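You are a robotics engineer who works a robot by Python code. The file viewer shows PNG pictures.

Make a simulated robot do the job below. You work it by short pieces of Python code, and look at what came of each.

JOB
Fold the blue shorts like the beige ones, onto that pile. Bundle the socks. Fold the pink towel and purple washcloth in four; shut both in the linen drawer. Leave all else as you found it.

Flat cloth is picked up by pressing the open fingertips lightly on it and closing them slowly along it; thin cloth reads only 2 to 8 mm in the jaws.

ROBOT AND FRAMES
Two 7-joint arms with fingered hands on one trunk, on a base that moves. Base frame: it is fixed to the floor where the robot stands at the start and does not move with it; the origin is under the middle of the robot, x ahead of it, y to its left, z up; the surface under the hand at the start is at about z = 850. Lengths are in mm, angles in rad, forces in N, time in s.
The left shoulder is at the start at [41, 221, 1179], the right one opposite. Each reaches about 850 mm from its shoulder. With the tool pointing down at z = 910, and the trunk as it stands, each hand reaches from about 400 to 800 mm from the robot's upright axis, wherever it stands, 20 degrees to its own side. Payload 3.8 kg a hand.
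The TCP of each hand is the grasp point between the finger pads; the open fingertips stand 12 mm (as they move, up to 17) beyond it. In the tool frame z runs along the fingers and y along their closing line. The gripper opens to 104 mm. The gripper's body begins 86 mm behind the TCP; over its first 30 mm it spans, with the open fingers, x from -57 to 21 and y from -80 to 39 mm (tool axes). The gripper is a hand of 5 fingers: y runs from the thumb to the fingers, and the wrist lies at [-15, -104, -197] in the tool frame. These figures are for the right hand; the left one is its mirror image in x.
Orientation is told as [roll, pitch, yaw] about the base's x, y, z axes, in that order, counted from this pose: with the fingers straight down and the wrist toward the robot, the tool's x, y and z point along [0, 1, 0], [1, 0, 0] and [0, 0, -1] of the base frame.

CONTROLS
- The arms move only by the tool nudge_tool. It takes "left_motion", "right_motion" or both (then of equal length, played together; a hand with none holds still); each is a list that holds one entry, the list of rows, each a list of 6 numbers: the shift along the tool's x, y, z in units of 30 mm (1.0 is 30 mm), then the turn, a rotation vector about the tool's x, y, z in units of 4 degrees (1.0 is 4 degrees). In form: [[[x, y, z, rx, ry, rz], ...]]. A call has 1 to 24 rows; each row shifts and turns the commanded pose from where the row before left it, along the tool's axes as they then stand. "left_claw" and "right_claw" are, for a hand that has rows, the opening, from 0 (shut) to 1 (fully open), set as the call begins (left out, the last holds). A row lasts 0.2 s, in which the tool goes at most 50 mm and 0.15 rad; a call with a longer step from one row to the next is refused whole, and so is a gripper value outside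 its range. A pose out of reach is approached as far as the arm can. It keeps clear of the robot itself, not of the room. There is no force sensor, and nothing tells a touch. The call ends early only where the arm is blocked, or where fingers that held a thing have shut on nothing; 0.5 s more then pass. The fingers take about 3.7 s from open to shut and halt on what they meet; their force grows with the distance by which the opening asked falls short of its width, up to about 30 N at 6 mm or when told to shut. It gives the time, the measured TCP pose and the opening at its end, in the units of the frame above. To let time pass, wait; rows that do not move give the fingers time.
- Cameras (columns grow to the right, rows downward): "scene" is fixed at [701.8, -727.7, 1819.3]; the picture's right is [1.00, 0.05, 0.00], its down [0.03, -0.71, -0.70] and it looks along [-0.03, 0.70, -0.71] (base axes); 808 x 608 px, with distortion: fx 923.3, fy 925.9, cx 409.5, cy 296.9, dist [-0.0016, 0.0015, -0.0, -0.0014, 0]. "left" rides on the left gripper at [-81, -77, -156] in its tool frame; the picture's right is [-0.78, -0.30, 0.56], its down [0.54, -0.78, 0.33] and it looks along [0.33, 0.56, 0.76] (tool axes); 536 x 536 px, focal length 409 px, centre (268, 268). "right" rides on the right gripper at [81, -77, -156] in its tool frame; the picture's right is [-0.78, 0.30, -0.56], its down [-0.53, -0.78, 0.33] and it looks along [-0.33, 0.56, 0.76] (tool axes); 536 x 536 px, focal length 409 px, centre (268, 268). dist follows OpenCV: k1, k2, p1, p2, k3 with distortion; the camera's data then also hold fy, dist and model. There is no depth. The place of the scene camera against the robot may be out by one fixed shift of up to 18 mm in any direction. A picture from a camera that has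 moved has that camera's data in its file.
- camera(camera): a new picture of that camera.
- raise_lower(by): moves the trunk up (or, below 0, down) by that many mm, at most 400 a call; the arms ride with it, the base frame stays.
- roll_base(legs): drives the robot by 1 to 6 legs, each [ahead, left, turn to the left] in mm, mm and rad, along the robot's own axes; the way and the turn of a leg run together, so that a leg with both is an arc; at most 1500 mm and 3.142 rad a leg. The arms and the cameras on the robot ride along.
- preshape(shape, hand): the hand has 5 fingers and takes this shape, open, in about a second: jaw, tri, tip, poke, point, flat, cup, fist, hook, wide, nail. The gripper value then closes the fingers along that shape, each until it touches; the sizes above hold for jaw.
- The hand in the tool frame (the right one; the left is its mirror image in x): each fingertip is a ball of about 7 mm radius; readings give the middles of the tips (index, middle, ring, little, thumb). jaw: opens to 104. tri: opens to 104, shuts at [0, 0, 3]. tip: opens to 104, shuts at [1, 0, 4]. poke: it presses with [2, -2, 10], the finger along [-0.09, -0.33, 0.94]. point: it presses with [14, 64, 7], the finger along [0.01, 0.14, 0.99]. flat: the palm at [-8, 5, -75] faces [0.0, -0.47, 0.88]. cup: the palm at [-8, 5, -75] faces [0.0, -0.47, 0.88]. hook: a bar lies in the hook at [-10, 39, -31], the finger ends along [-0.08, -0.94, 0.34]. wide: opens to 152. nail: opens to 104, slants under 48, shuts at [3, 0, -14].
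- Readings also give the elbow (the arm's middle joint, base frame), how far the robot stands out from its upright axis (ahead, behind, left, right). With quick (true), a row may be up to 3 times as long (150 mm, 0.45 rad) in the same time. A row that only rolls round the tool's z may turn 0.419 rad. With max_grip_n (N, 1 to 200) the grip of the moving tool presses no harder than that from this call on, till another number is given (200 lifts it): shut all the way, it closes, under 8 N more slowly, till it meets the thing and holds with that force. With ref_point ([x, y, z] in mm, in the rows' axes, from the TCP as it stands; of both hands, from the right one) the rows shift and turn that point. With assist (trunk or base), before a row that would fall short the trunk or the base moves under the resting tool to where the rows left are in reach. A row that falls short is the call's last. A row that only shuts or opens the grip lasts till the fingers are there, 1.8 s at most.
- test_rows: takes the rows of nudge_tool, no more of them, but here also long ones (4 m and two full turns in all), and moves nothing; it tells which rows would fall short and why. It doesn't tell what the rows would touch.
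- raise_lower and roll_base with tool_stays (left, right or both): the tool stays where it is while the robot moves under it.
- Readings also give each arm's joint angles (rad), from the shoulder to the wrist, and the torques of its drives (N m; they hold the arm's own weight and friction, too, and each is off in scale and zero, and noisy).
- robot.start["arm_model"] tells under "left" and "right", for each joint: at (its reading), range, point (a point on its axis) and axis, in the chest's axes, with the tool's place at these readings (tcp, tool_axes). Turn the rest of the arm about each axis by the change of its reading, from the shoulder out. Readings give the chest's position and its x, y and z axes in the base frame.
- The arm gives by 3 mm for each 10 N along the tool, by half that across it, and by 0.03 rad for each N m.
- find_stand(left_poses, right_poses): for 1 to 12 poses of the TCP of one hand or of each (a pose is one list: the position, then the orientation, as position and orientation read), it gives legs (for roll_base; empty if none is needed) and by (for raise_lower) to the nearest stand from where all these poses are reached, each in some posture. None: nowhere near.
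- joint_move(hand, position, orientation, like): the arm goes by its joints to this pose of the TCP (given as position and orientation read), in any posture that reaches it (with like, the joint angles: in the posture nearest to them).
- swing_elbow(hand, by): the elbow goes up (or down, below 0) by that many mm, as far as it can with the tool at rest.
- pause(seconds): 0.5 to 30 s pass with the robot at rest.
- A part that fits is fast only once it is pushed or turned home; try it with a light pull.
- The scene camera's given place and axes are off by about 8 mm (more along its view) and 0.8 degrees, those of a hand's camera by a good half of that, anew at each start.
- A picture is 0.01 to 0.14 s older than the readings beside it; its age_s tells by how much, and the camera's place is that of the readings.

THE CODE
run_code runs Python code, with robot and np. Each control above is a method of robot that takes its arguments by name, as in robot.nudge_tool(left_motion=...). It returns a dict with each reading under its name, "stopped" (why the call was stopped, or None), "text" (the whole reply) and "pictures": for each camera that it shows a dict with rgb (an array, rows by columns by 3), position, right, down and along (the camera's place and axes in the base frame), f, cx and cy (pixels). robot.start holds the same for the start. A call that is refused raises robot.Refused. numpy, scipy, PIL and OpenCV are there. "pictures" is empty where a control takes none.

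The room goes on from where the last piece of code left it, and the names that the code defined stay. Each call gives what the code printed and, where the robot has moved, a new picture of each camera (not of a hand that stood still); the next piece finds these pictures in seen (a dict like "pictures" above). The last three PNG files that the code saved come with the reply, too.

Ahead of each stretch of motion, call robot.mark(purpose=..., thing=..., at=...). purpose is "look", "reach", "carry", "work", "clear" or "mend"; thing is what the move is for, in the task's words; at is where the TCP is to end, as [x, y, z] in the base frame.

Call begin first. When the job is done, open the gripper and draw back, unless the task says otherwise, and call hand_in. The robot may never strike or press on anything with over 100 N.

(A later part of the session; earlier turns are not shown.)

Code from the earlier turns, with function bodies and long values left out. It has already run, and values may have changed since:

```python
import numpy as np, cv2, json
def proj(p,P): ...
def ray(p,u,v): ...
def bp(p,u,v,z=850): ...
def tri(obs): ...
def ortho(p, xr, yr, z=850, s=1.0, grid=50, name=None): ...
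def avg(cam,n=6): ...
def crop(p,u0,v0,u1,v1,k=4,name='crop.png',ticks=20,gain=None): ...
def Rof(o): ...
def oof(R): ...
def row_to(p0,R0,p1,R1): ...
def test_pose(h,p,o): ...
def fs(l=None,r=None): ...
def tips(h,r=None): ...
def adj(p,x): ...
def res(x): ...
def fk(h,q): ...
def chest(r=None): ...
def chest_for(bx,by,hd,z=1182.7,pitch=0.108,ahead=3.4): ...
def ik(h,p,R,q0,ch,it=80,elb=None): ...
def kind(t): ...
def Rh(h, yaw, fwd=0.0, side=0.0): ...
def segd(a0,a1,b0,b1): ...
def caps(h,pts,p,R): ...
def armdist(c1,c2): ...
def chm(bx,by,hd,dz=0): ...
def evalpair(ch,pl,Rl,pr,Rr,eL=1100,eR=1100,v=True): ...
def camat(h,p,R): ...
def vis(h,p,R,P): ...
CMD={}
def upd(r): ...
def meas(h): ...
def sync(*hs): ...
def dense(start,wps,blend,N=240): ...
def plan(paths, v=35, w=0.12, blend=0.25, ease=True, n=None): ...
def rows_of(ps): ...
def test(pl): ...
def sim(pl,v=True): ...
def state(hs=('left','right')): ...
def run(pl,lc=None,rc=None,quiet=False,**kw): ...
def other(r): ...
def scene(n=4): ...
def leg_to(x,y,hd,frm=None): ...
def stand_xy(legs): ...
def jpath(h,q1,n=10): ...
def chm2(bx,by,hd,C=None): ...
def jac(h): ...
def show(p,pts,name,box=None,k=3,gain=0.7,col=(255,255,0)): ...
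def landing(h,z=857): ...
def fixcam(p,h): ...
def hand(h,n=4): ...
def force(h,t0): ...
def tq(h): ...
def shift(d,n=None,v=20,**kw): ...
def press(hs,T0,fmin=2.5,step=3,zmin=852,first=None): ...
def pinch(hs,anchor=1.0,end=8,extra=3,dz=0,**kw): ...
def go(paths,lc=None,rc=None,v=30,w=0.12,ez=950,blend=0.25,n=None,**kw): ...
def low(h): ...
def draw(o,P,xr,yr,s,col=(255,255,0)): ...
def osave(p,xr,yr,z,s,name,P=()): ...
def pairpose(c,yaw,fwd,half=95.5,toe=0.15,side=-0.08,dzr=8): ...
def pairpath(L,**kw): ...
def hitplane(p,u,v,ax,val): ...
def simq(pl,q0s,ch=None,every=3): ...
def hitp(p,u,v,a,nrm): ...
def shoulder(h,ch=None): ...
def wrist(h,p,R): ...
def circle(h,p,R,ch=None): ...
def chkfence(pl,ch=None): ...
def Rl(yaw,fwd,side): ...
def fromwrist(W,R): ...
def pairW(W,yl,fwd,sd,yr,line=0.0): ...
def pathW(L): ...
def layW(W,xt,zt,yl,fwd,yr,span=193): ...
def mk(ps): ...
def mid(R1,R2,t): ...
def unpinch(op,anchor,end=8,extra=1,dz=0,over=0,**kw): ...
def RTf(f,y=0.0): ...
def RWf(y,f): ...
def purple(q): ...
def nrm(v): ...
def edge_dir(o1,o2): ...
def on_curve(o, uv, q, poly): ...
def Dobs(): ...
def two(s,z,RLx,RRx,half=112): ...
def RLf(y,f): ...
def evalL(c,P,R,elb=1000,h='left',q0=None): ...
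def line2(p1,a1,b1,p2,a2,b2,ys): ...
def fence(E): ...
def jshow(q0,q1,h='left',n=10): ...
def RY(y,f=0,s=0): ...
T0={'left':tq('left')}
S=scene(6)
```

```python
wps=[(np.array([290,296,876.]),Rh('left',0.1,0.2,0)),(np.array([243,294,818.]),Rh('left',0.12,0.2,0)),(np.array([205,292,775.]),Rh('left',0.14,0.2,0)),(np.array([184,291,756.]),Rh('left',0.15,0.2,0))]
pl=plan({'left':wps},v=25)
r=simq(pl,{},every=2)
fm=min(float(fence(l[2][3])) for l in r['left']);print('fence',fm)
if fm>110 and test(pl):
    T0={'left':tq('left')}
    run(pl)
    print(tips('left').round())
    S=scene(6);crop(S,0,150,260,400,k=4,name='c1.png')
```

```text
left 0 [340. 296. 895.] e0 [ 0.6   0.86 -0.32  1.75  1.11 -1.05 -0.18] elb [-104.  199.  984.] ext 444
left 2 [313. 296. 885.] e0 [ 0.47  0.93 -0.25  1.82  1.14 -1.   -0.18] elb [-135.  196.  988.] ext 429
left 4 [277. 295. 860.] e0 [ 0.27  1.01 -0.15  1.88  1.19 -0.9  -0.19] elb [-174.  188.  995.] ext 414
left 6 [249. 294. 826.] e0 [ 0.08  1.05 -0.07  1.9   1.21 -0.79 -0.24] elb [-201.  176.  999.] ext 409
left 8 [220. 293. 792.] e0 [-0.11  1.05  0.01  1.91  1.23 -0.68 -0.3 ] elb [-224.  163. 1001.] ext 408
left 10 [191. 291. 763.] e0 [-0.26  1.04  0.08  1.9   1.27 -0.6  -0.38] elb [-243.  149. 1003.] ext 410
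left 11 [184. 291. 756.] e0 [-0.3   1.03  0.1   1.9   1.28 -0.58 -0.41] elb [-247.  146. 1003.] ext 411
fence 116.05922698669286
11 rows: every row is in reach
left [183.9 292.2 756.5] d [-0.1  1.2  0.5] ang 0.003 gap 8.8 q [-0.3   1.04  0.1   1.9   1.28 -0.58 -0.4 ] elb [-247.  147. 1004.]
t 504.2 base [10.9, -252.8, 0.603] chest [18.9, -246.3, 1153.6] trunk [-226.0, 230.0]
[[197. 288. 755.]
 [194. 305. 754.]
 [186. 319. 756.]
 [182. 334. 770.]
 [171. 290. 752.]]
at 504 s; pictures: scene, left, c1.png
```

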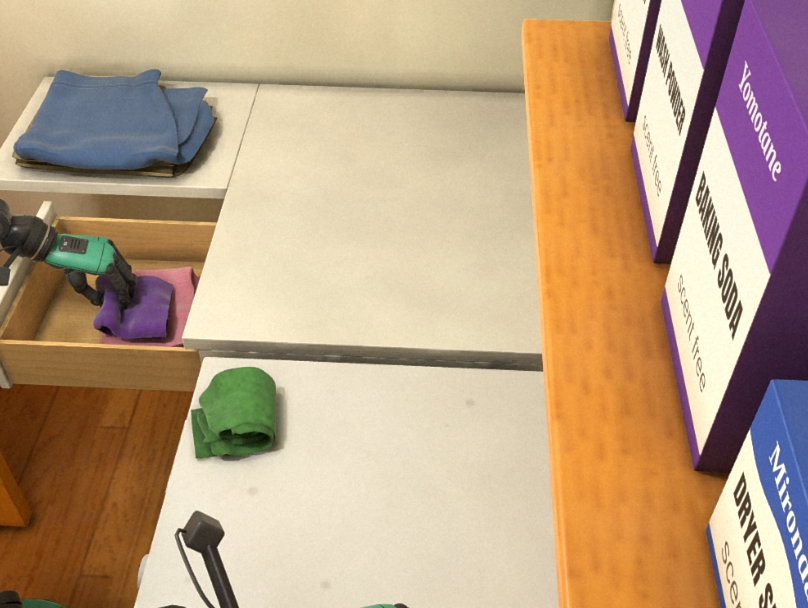

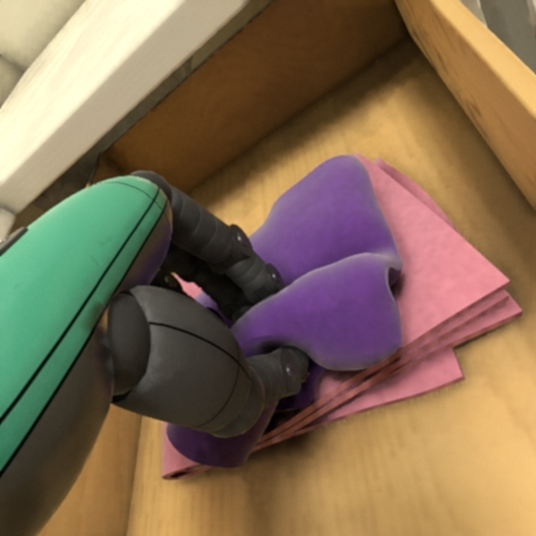

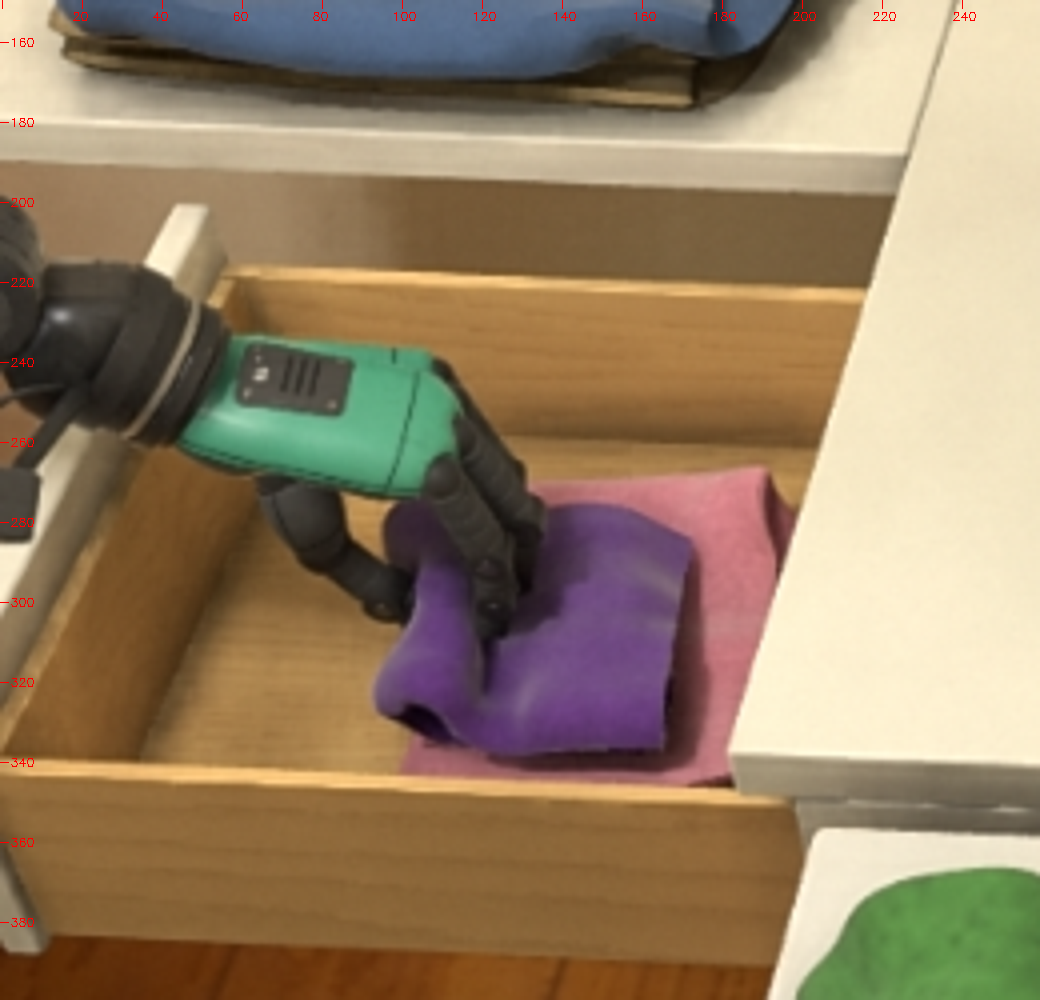

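```python
Lc=hand('left',8);S=scene(10)
crop(Lc,150,130,536,500,k=3,name='c1.png',gain=1.2)
crop(S,85,260,205,355,k=9,name='c2.png',gain=1.3)
osave(Lc,(80,360),(160,440),703,4,'c3.png')
for uv,z in [((465,378),698),((455,347),703),((521,313),703),((507,292),708),((509,282),714),((165,476),705),((320,370),722),((305,405),722),((280,410),722)]: print(uv,bp(Lc,*uv,z))
```

```text
(465, 378) [162.  230.2 698. ]
(455, 347) [175.1 228.5 703. ]
(521, 313) [180.  197.5 703. ]
(507, 292) [189.2 198.5 708. ]
(509, 282) [190.1 195.9 714. ]
(165, 476) [155.7 421.1 705. ]
(320, 370) [178.1 290.2 722. ]
(305, 405) [163.4 301.4 722. ]
(280, 410) [165.  316.6 722. ]
at 505 s; pictures: c1.png, c2.png, c3.png
```

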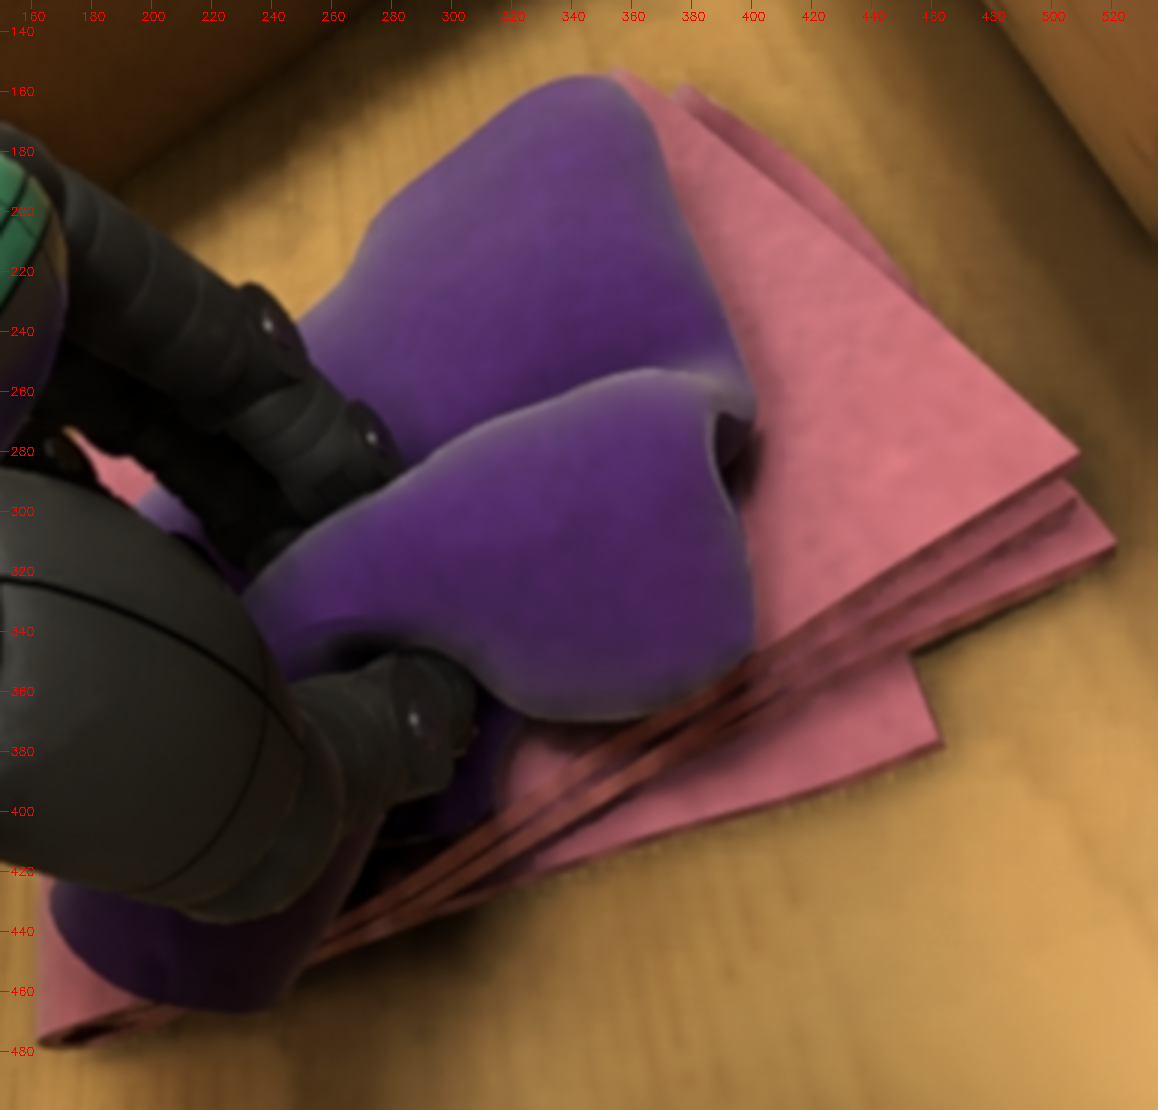

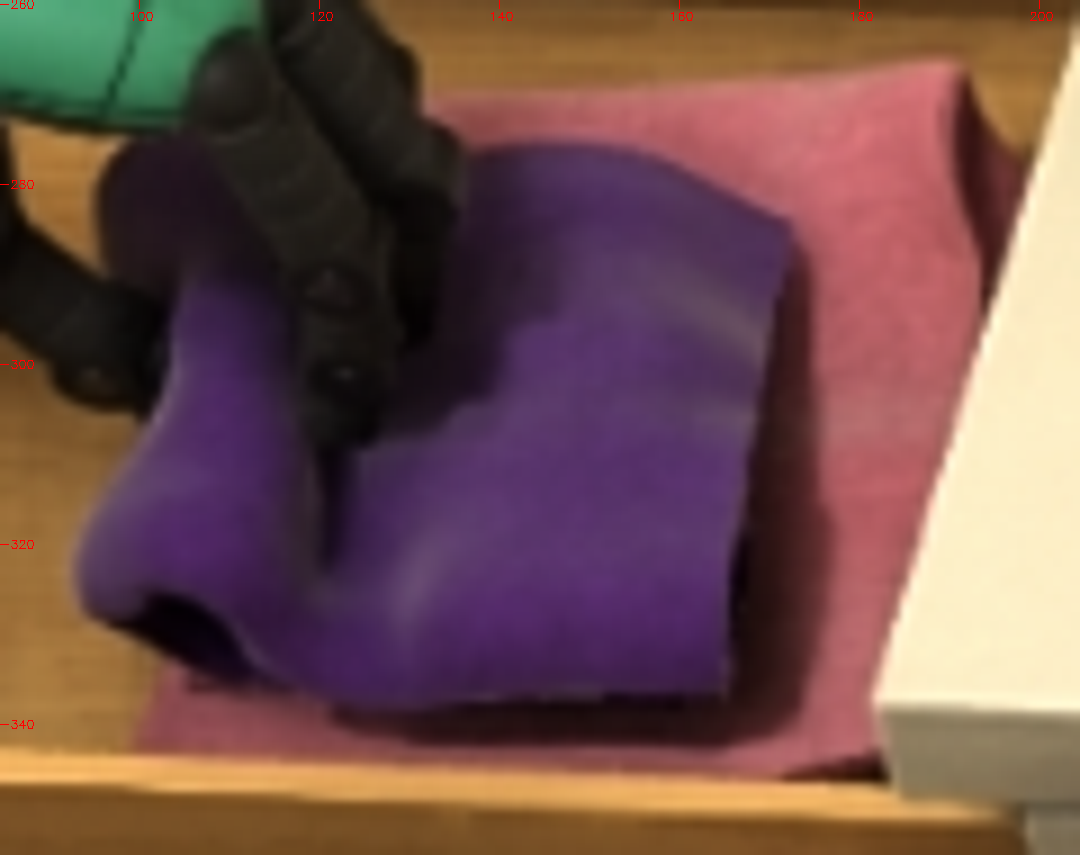

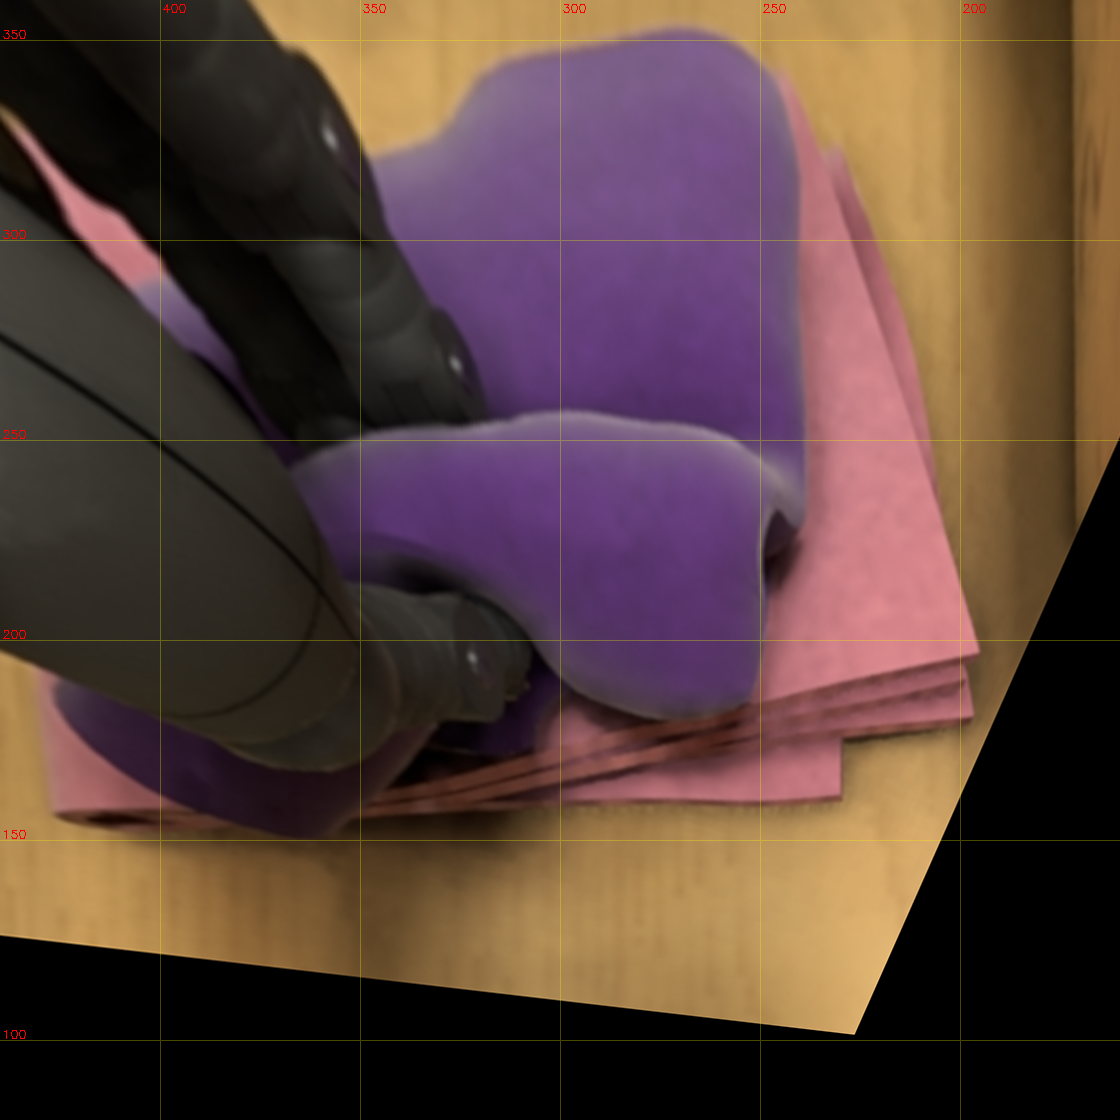

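```python
robot.mark(purpose='mend',thing='purple washcloth, lower half tucked under',at=[285,292,845])
wps=[(np.array([215,292,835.]),Rh('left',0.14,0.25,0)),(np.array([285,292,850.]),Rh('left',0.12,0.35,0))]
pl=plan({'left':wps},v=22)
r=simq(pl,{},every=2)
fm=min(float(fence(l[2][3])) for l in r['left']);print('fence',fm)
if fm>105 and test(pl):
    run(pl)
    Lc=hand('left',6);S=scene(8)
    crop(S,100,200,240,360,k=6,name='c1.png',gain=1.3)
    crop(Lc,130,130,536,536,k=2,name='c2.png',gain=1.3)
```

```text
left 0 [184. 291. 756.] e0 [-0.3   1.04  0.1   1.9   1.29 -0.58 -0.4 ] elb [-247.  146. 1004.] ext 411
left 2 [194. 291. 781.] e0 [-0.29  1.06  0.13  1.94  1.28 -0.61 -0.36] elb [-246.  151. 1010.] ext 401
left 4 [210. 292. 818.] e0 [-0.25  1.09  0.16  1.98  1.28 -0.65 -0.29] elb [-242.  160. 1017.] ext 391
left 6 [239. 292. 840.] e0 [-0.1   1.1   0.06  1.97  1.27 -0.65 -0.24] elb [-225.  171. 1014.] ext 393
left 8 [276. 292. 848.] e0 [ 0.09  1.04 -0.09  1.92  1.22 -0.65 -0.23] elb [-199.  177.  998.] ext 406
left 9 [285. 292. 850.] e0 [ 0.13  1.02 -0.12  1.9   1.21 -0.66 -0.23] elb [-192.  178.  993.] ext 410
fence 127.29871980315335
9 rows: every row is in reach
left [285.4 292.7 849.8] d [ 0.4  0.7 -0.2] ang 0.003 gap 9.0 q [ 0.13  1.01 -0.11  1.9   1.21 -0.67 -0.24] elb [-191.  177.  991.]
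t 507.2 base [10.9, -252.8, 0.603] chest [19.0, -246.1, 1153.5] trunk [-226.0, 230.0]
at 508 s; pictures: scene, left, c1.png, c2.png
```

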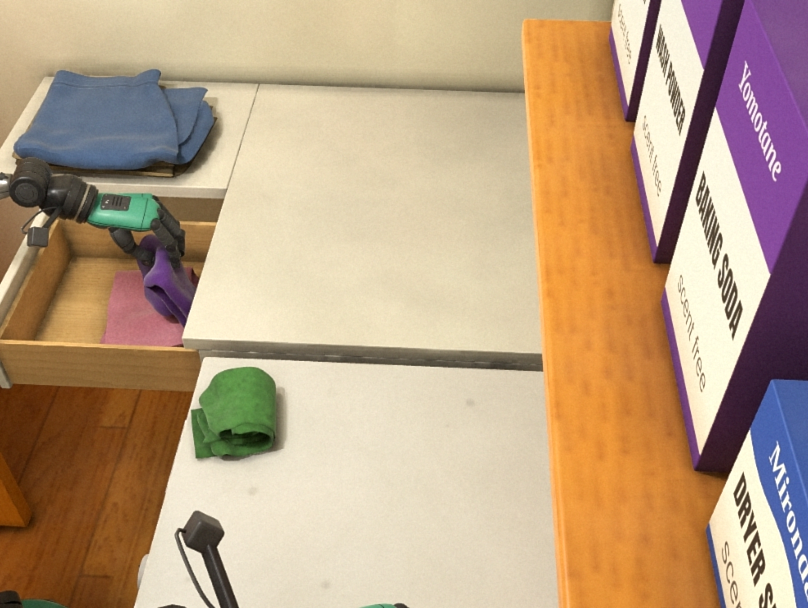

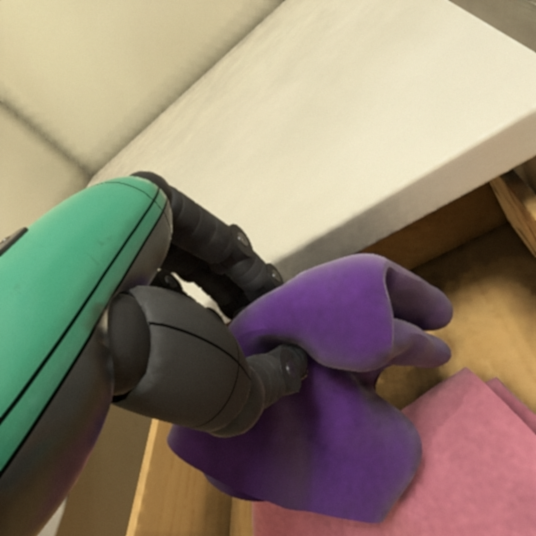

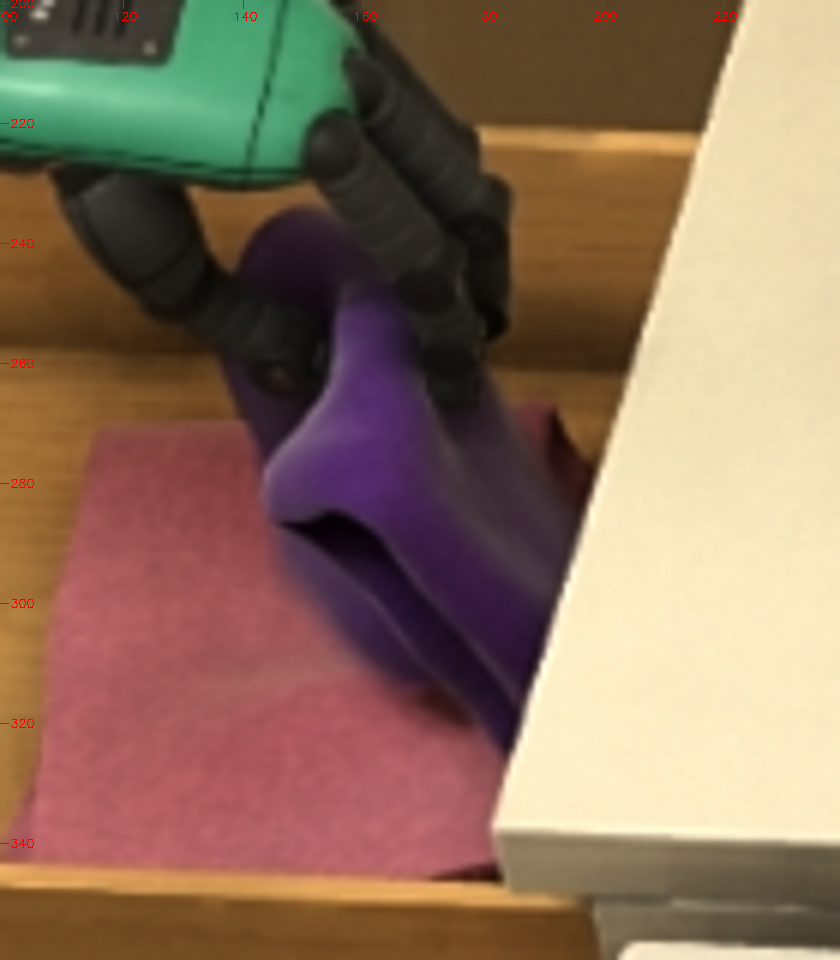

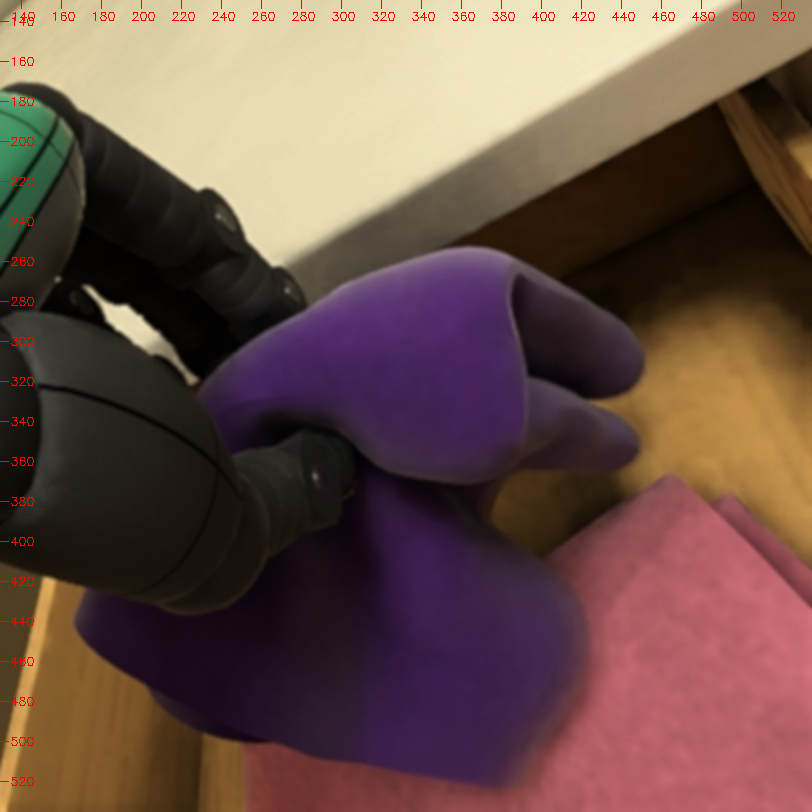

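```python
for a,b in [((383,522),(146,294)),((383,522),(150,300)),((424,450),(168,314)),((424,450),(163,312)),((449,355),(186,326))]:
    print(a,b,tri([(Lc,*a),(S,*b)]))
for z in (790,770,750,730): print(z,bp(Lc,383,522,z),bp(Lc,424,450,z),bp(Lc,449,355,z),bp(Lc,450,310,z),proj(S,bp(Lc,383,522,z))[0].round(),proj(S,bp(Lc,424,450,z))[0].round())
```

```text
(383, 522) (146, 294) (array([232.9, 301.1, 763.1]), array([5.8, 5.8]))
(383, 522) (150, 300) (array([236.2, 306.5, 746.8]), array([3.4, 3.4]))
(424, 450) (168, 314) (array([269.4, 279.7, 741.1]), array([5.9, 5.9]))
(424, 450) (163, 312) (array([264.6, 275.7, 750.8]), array([5., 5.]))
(449, 355) (186, 326) (array([309.4, 245.5, 754. ]), array([4.4, 4.4]))
790 [221.3 283.1 790. ] [244.4 258.4 790. ] [282.9 234.8 790. ] [306.7 226.6 790. ] [130. 293.] [141. 305.]
770 [227.2 292.4 770. ] [252.9 265.  770. ] [295.7 238.8 770. ] [322.  229.6 770. ] [138. 298.] [150. 311.]
750 [233.2 301.7 750. ] [261.4 271.6 750. ] [308.4 242.7 750. ] [337.4 232.7 750. ] [146. 302.] [159. 317.]
730 [239.1 311.  730. ] [269.9 278.2 730. ] [321.2 246.7 730. ] [352.8 235.7 730. ] [153. 307.] [167. 322.]
at 508 s; pictures: none, as the robot has not moved
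```

```python
wps=[(np.array([305,318,850.]),Rh('left',0.15,0.35,0)),(np.array([300,318,824.]),Rh('left',0.15,0.35,0)),(np.array([255,308,815.]),Rh('left',0.15,0.32,0)),(np.array([205,296,803.]),Rh('left',0.15,0.25,0)),(np.array([168,288,775.]),Rh('left',0.15,0.18,0))]
pl=plan({'left':wps},v=18)
r=simq(pl,{},every=2)
fm=min(float(fence(l[2][3])) for l in r['left']);print('fence',fm)
if fm>100 and test(pl):
    robot.mark(purpose='mend',thing='purple washcloth, lay it flat on the towel',at=[155,286,745])
    run(pl)
    Lc=hand('left',6);S=scene(8)
    crop(S,60,230,220,360,k=6,name='c1.png',gain=1.3)
    crop(Lc,130,130,536,536,k=2,name='c2.png',gain=1.3)
```

```text
left 0 [285. 292. 850.] e0 [ 0.13  1.01 -0.11  1.9   1.21 -0.67 -0.24] elb [-191.  176.  991.] ext 409
left 2 [299. 310. 850.] e0 [ 0.24  0.97 -0.17  1.82  1.2  -0.69 -0.26] elb [-173.  180.  984.] ext 428
left 4 [298. 318. 826.] e0 [ 0.24  0.95 -0.19  1.76  1.21 -0.65 -0.31] elb [-169.  176.  976.] ext 441
left 6 [267. 311. 817.] e0 [ 0.08  1.02 -0.11  1.83  1.25 -0.61 -0.31] elb [-199.  172.  991.] ext 426
left 8 [233. 303. 810.] e0 [-0.11  1.09  0.01  1.9   1.29 -0.57 -0.31] elb [-226.  169. 1011.] ext 410
left 10 [200. 295. 799.] e0 [-0.31  1.13  0.15  1.95  1.32 -0.56 -0.32] elb [-247.  162. 1026.] ext 397
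left 12 [174. 289. 780.] e0 [-0.43  1.12  0.22  1.97  1.32 -0.57 -0.35] elb [-259.  153. 1029.] ext 394
left 13 [168. 288. 775.] e0 [-0.45  1.11  0.23  1.97  1.32 -0.57 -0.36] elb [-262.  150. 1030.] ext 394
fence 125.50742316518165
13 rows: every row is in reach
left [168.  289.1 775.2] d [0.  1.1 0.2] ang 0.002 gap 8.6 q [-0.44  1.1   0.24  1.96  1.32 -0.59 -0.37] elb [-261.  149. 1027.]
t 512.1 base [10.9, -252.8, 0.603] chest [18.9, -246.2, 1153.6] trunk [-226.0, 230.0]
at 512 s; pictures: scene, left, c1.png, c2.png
```

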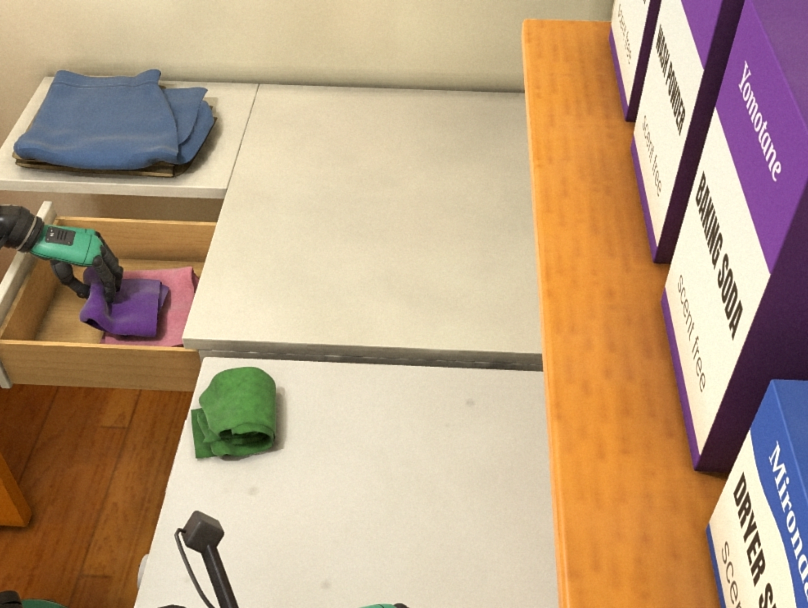

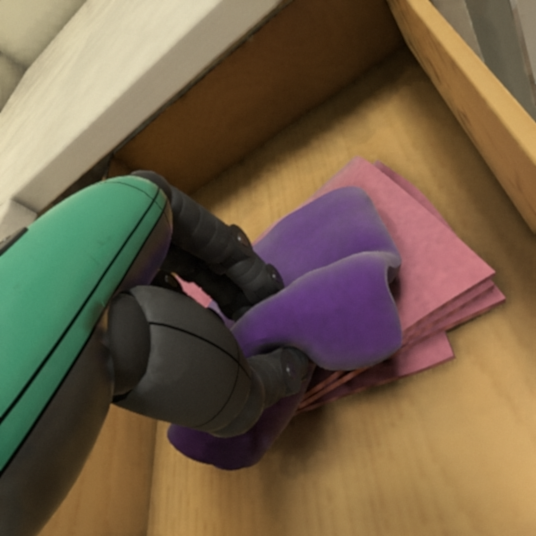

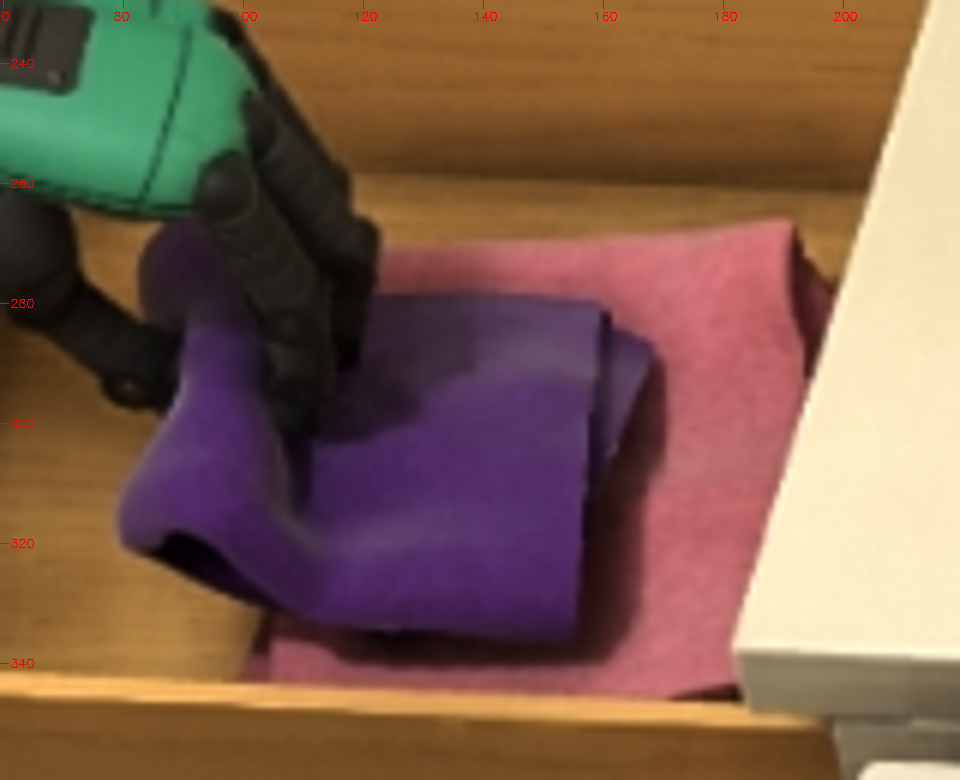

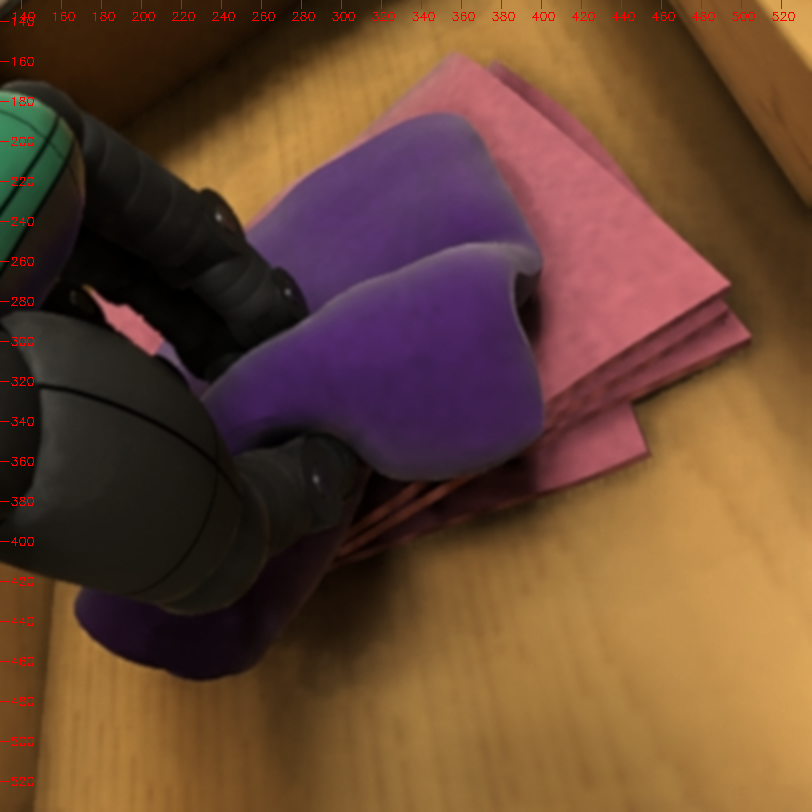

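```python
T0={'left':tq('left')}
go({'left':[(np.array([167,288,752.]),Rh('left',0.15,0.18,0)),(np.array([178,289,739.]),Rh('left',0.15,0.2,0))]},v=10,ez=860)
print(force('left',T0['left']).round(1),tips('left').round())
Lc=hand('left',6);S=scene(8)
crop(S,60,230,220,360,k=6,name='c1.png',gain=1.3)
crop(Lc,130,130,536,536,k=2,name='c2.png',gain=1.3)
```

```text
left maxerr 0 min elbow z 1008 end q [-0.31  1.06  0.06  1.87  1.31 -0.51 -0.43] elbow [-249.  148. 1008.] ext 417
6 rows: every row is in reach
left [179.2 289.6 742. ] d [1.2 0.6 3. ] ang 0.007 gap 8.6 q [-0.31  1.06  0.06  1.87  1.32 -0.52 -0.44] elb [-249.  148. 1007.]
t 513.7 base [10.9, -252.8, 0.603] chest [18.7, -247.1, 1153.5] trunk [-226.0, 230.0]
[-3.7 -0.6  6.1] [[193. 286. 741.]
 [189. 302. 740.]
 [182. 316. 743.]
 [177. 331. 755.]
 [168. 288. 736.]]
at 514 s; pictures: scene, left, c1.png, c2.png
```

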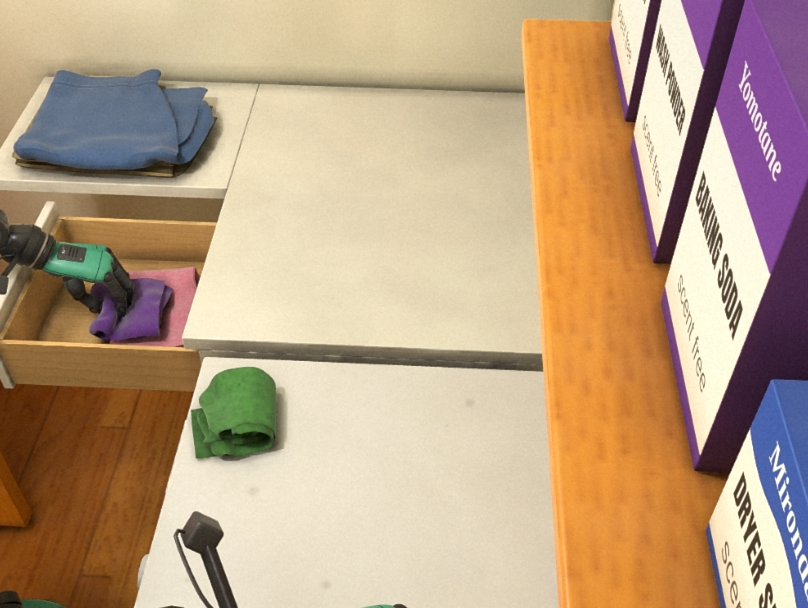

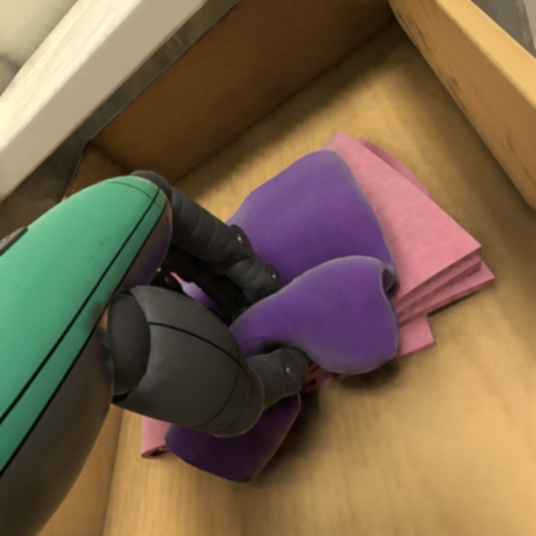

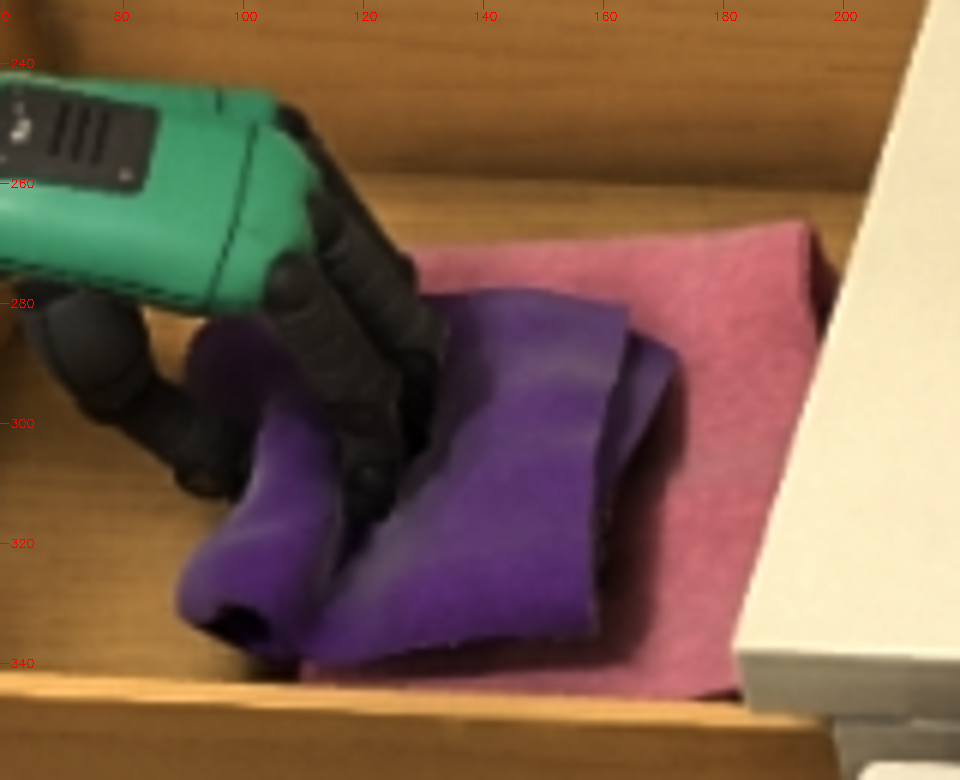

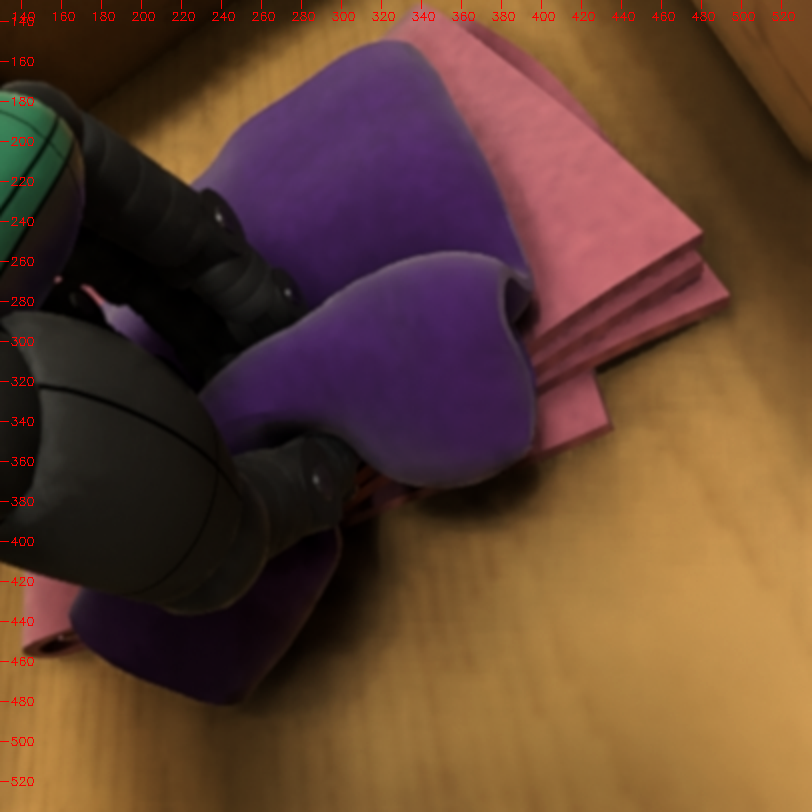

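```python
robot.mark(purpose='clear',thing='purple washcloth',at=[175,280,860])
unpinch({'left':48},{'left':-0.6},end=9,extra=0,dz=10,quiet=True)
print(tips('left').round())
p=CMD['left'][0]
go({'left':[(p+[0,0,50],Rh('left',0.15,0.18,0)),(np.array([165,283,858.]),Rh('left',0.2,0.15,0))]},v=20,ez=860)
Lc=hand('left',6);S=scene(8)
crop(S,60,230,220,360,k=6,name='c1.png',gain=1.3)
crop(Lc,130,130,536,536,k=2,name='c2.png',gain=1.3)
```

```text
[[197. 286. 751.]
 [195. 303. 751.]
 [194. 320. 756.]
 [192. 333. 768.]
 [137. 283. 739.]]
left maxerr 0 min elbow z 1016 end q [-0.56  1.11  0.54  2.15  1.27 -0.8  -0.15] elbow [-273.  147. 1042.] ext 349
7 rows: every row is in reach
left [164.3 283.7 858.5] d [-0.7  0.7  0.5] ang 0.004 gap 48.2 q [-0.55  1.09  0.54  2.15  1.26 -0.81 -0.15] elb [-273.  144. 1039.]
t 518.1 base [10.9, -252.8, 0.603] chest [19.1, -246.1, 1153.3] trunk [-226.0, 230.0]
at 518 s; pictures: scene, left, c1.png, c2.png
```

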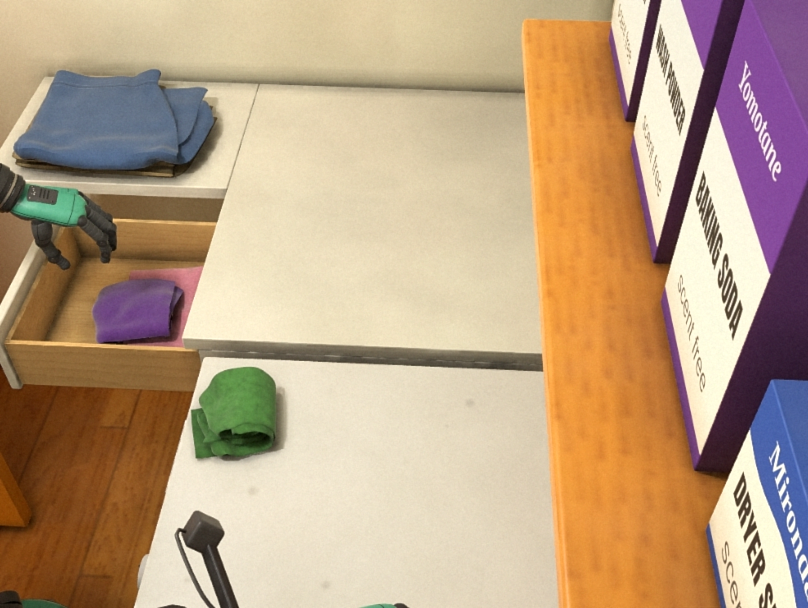

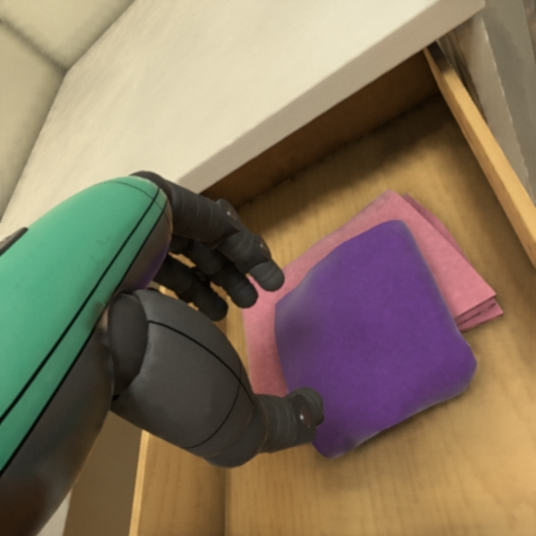

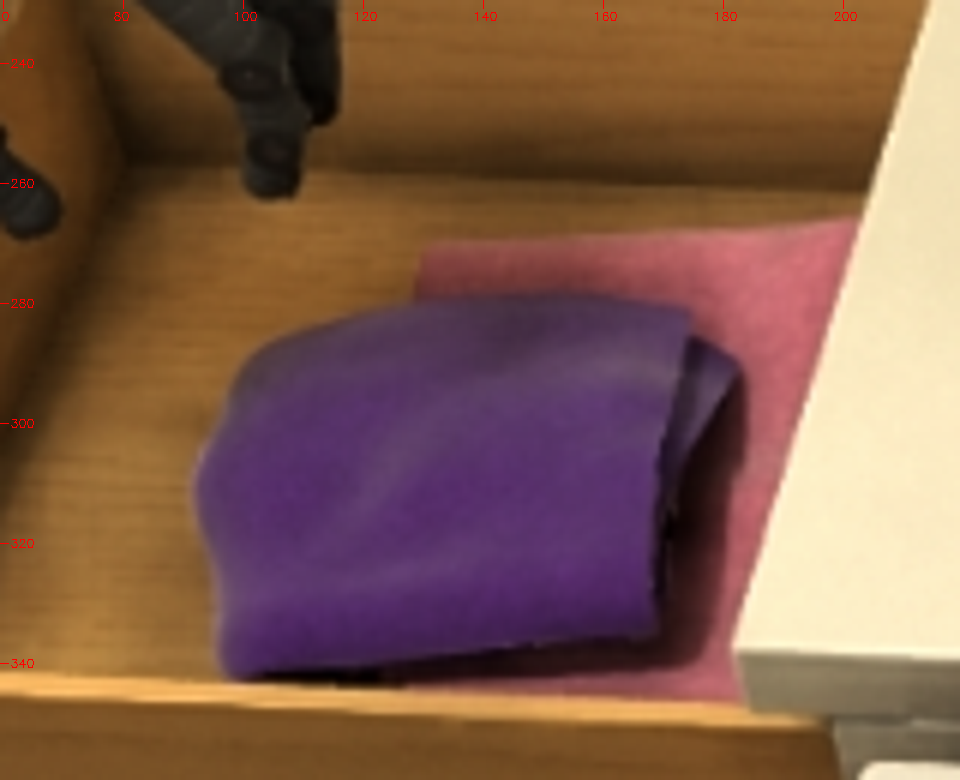

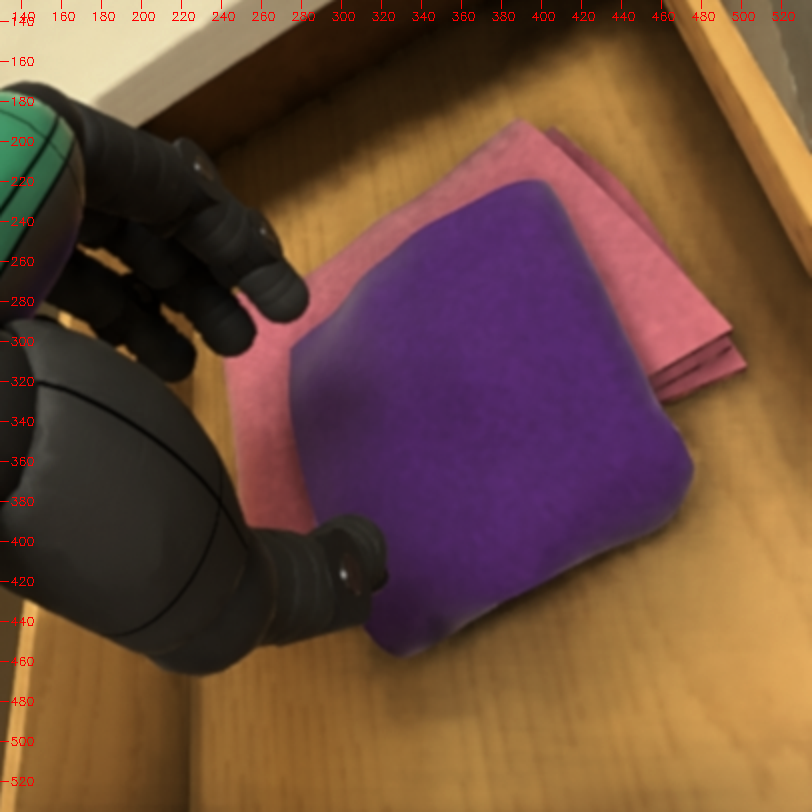

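```python
for nm,a,b in [('fold -y',(474,366),(96,338)),('fold +y',(328,457),(100,290)),('hem -y',(400,221),(169,333)),('hem +y',(275,305),(174,281)),('towel fold corner',(247,385),(129,270))]:
    print(nm,tri([(Lc,*a),(S,*b)]))
osave(Lc,(80,380),(160,460),735,3,'c1.png')
osave(S,(80,380),(160,460),735,3,'c2.png')
print('towel',bp(Lc,496,294,716),bp(Lc,503,313,703),bp(Lc,390,189,716))
print('panel',bp(S,57,204,818),bp(S,66,217,786),bp(S,80,256,696))
crop(S,0,190,230,400,k=4,name='c3.png',gain=1.2)
```

```text
fold -y (array([169.1, 226.1, 741. ]), array([3.1, 3.1]))
fold +y (array([138.8, 341.1, 727.5]), array([5.1, 5.1]))
hem -y (array([285.1, 238.5, 748.1]), array([0.9, 0.9]))
hem +y (array([263.1, 363.5, 739.6]), array([0.1, 0.1]))
towel fold corner (array([188.7, 375.7, 757. ]), array([5.8, 5.8]))
towel [218.1 198.8 716. ] [209.4 200.1 703. ] [349.4 244.3 716. ]
panel [ 55.9 457.2 818. ] [ 61.6 461.3 786. ] [ 63.6 460.1 696. ]
at 518 s; pictures: c1.png, c2.png, c3.png
```

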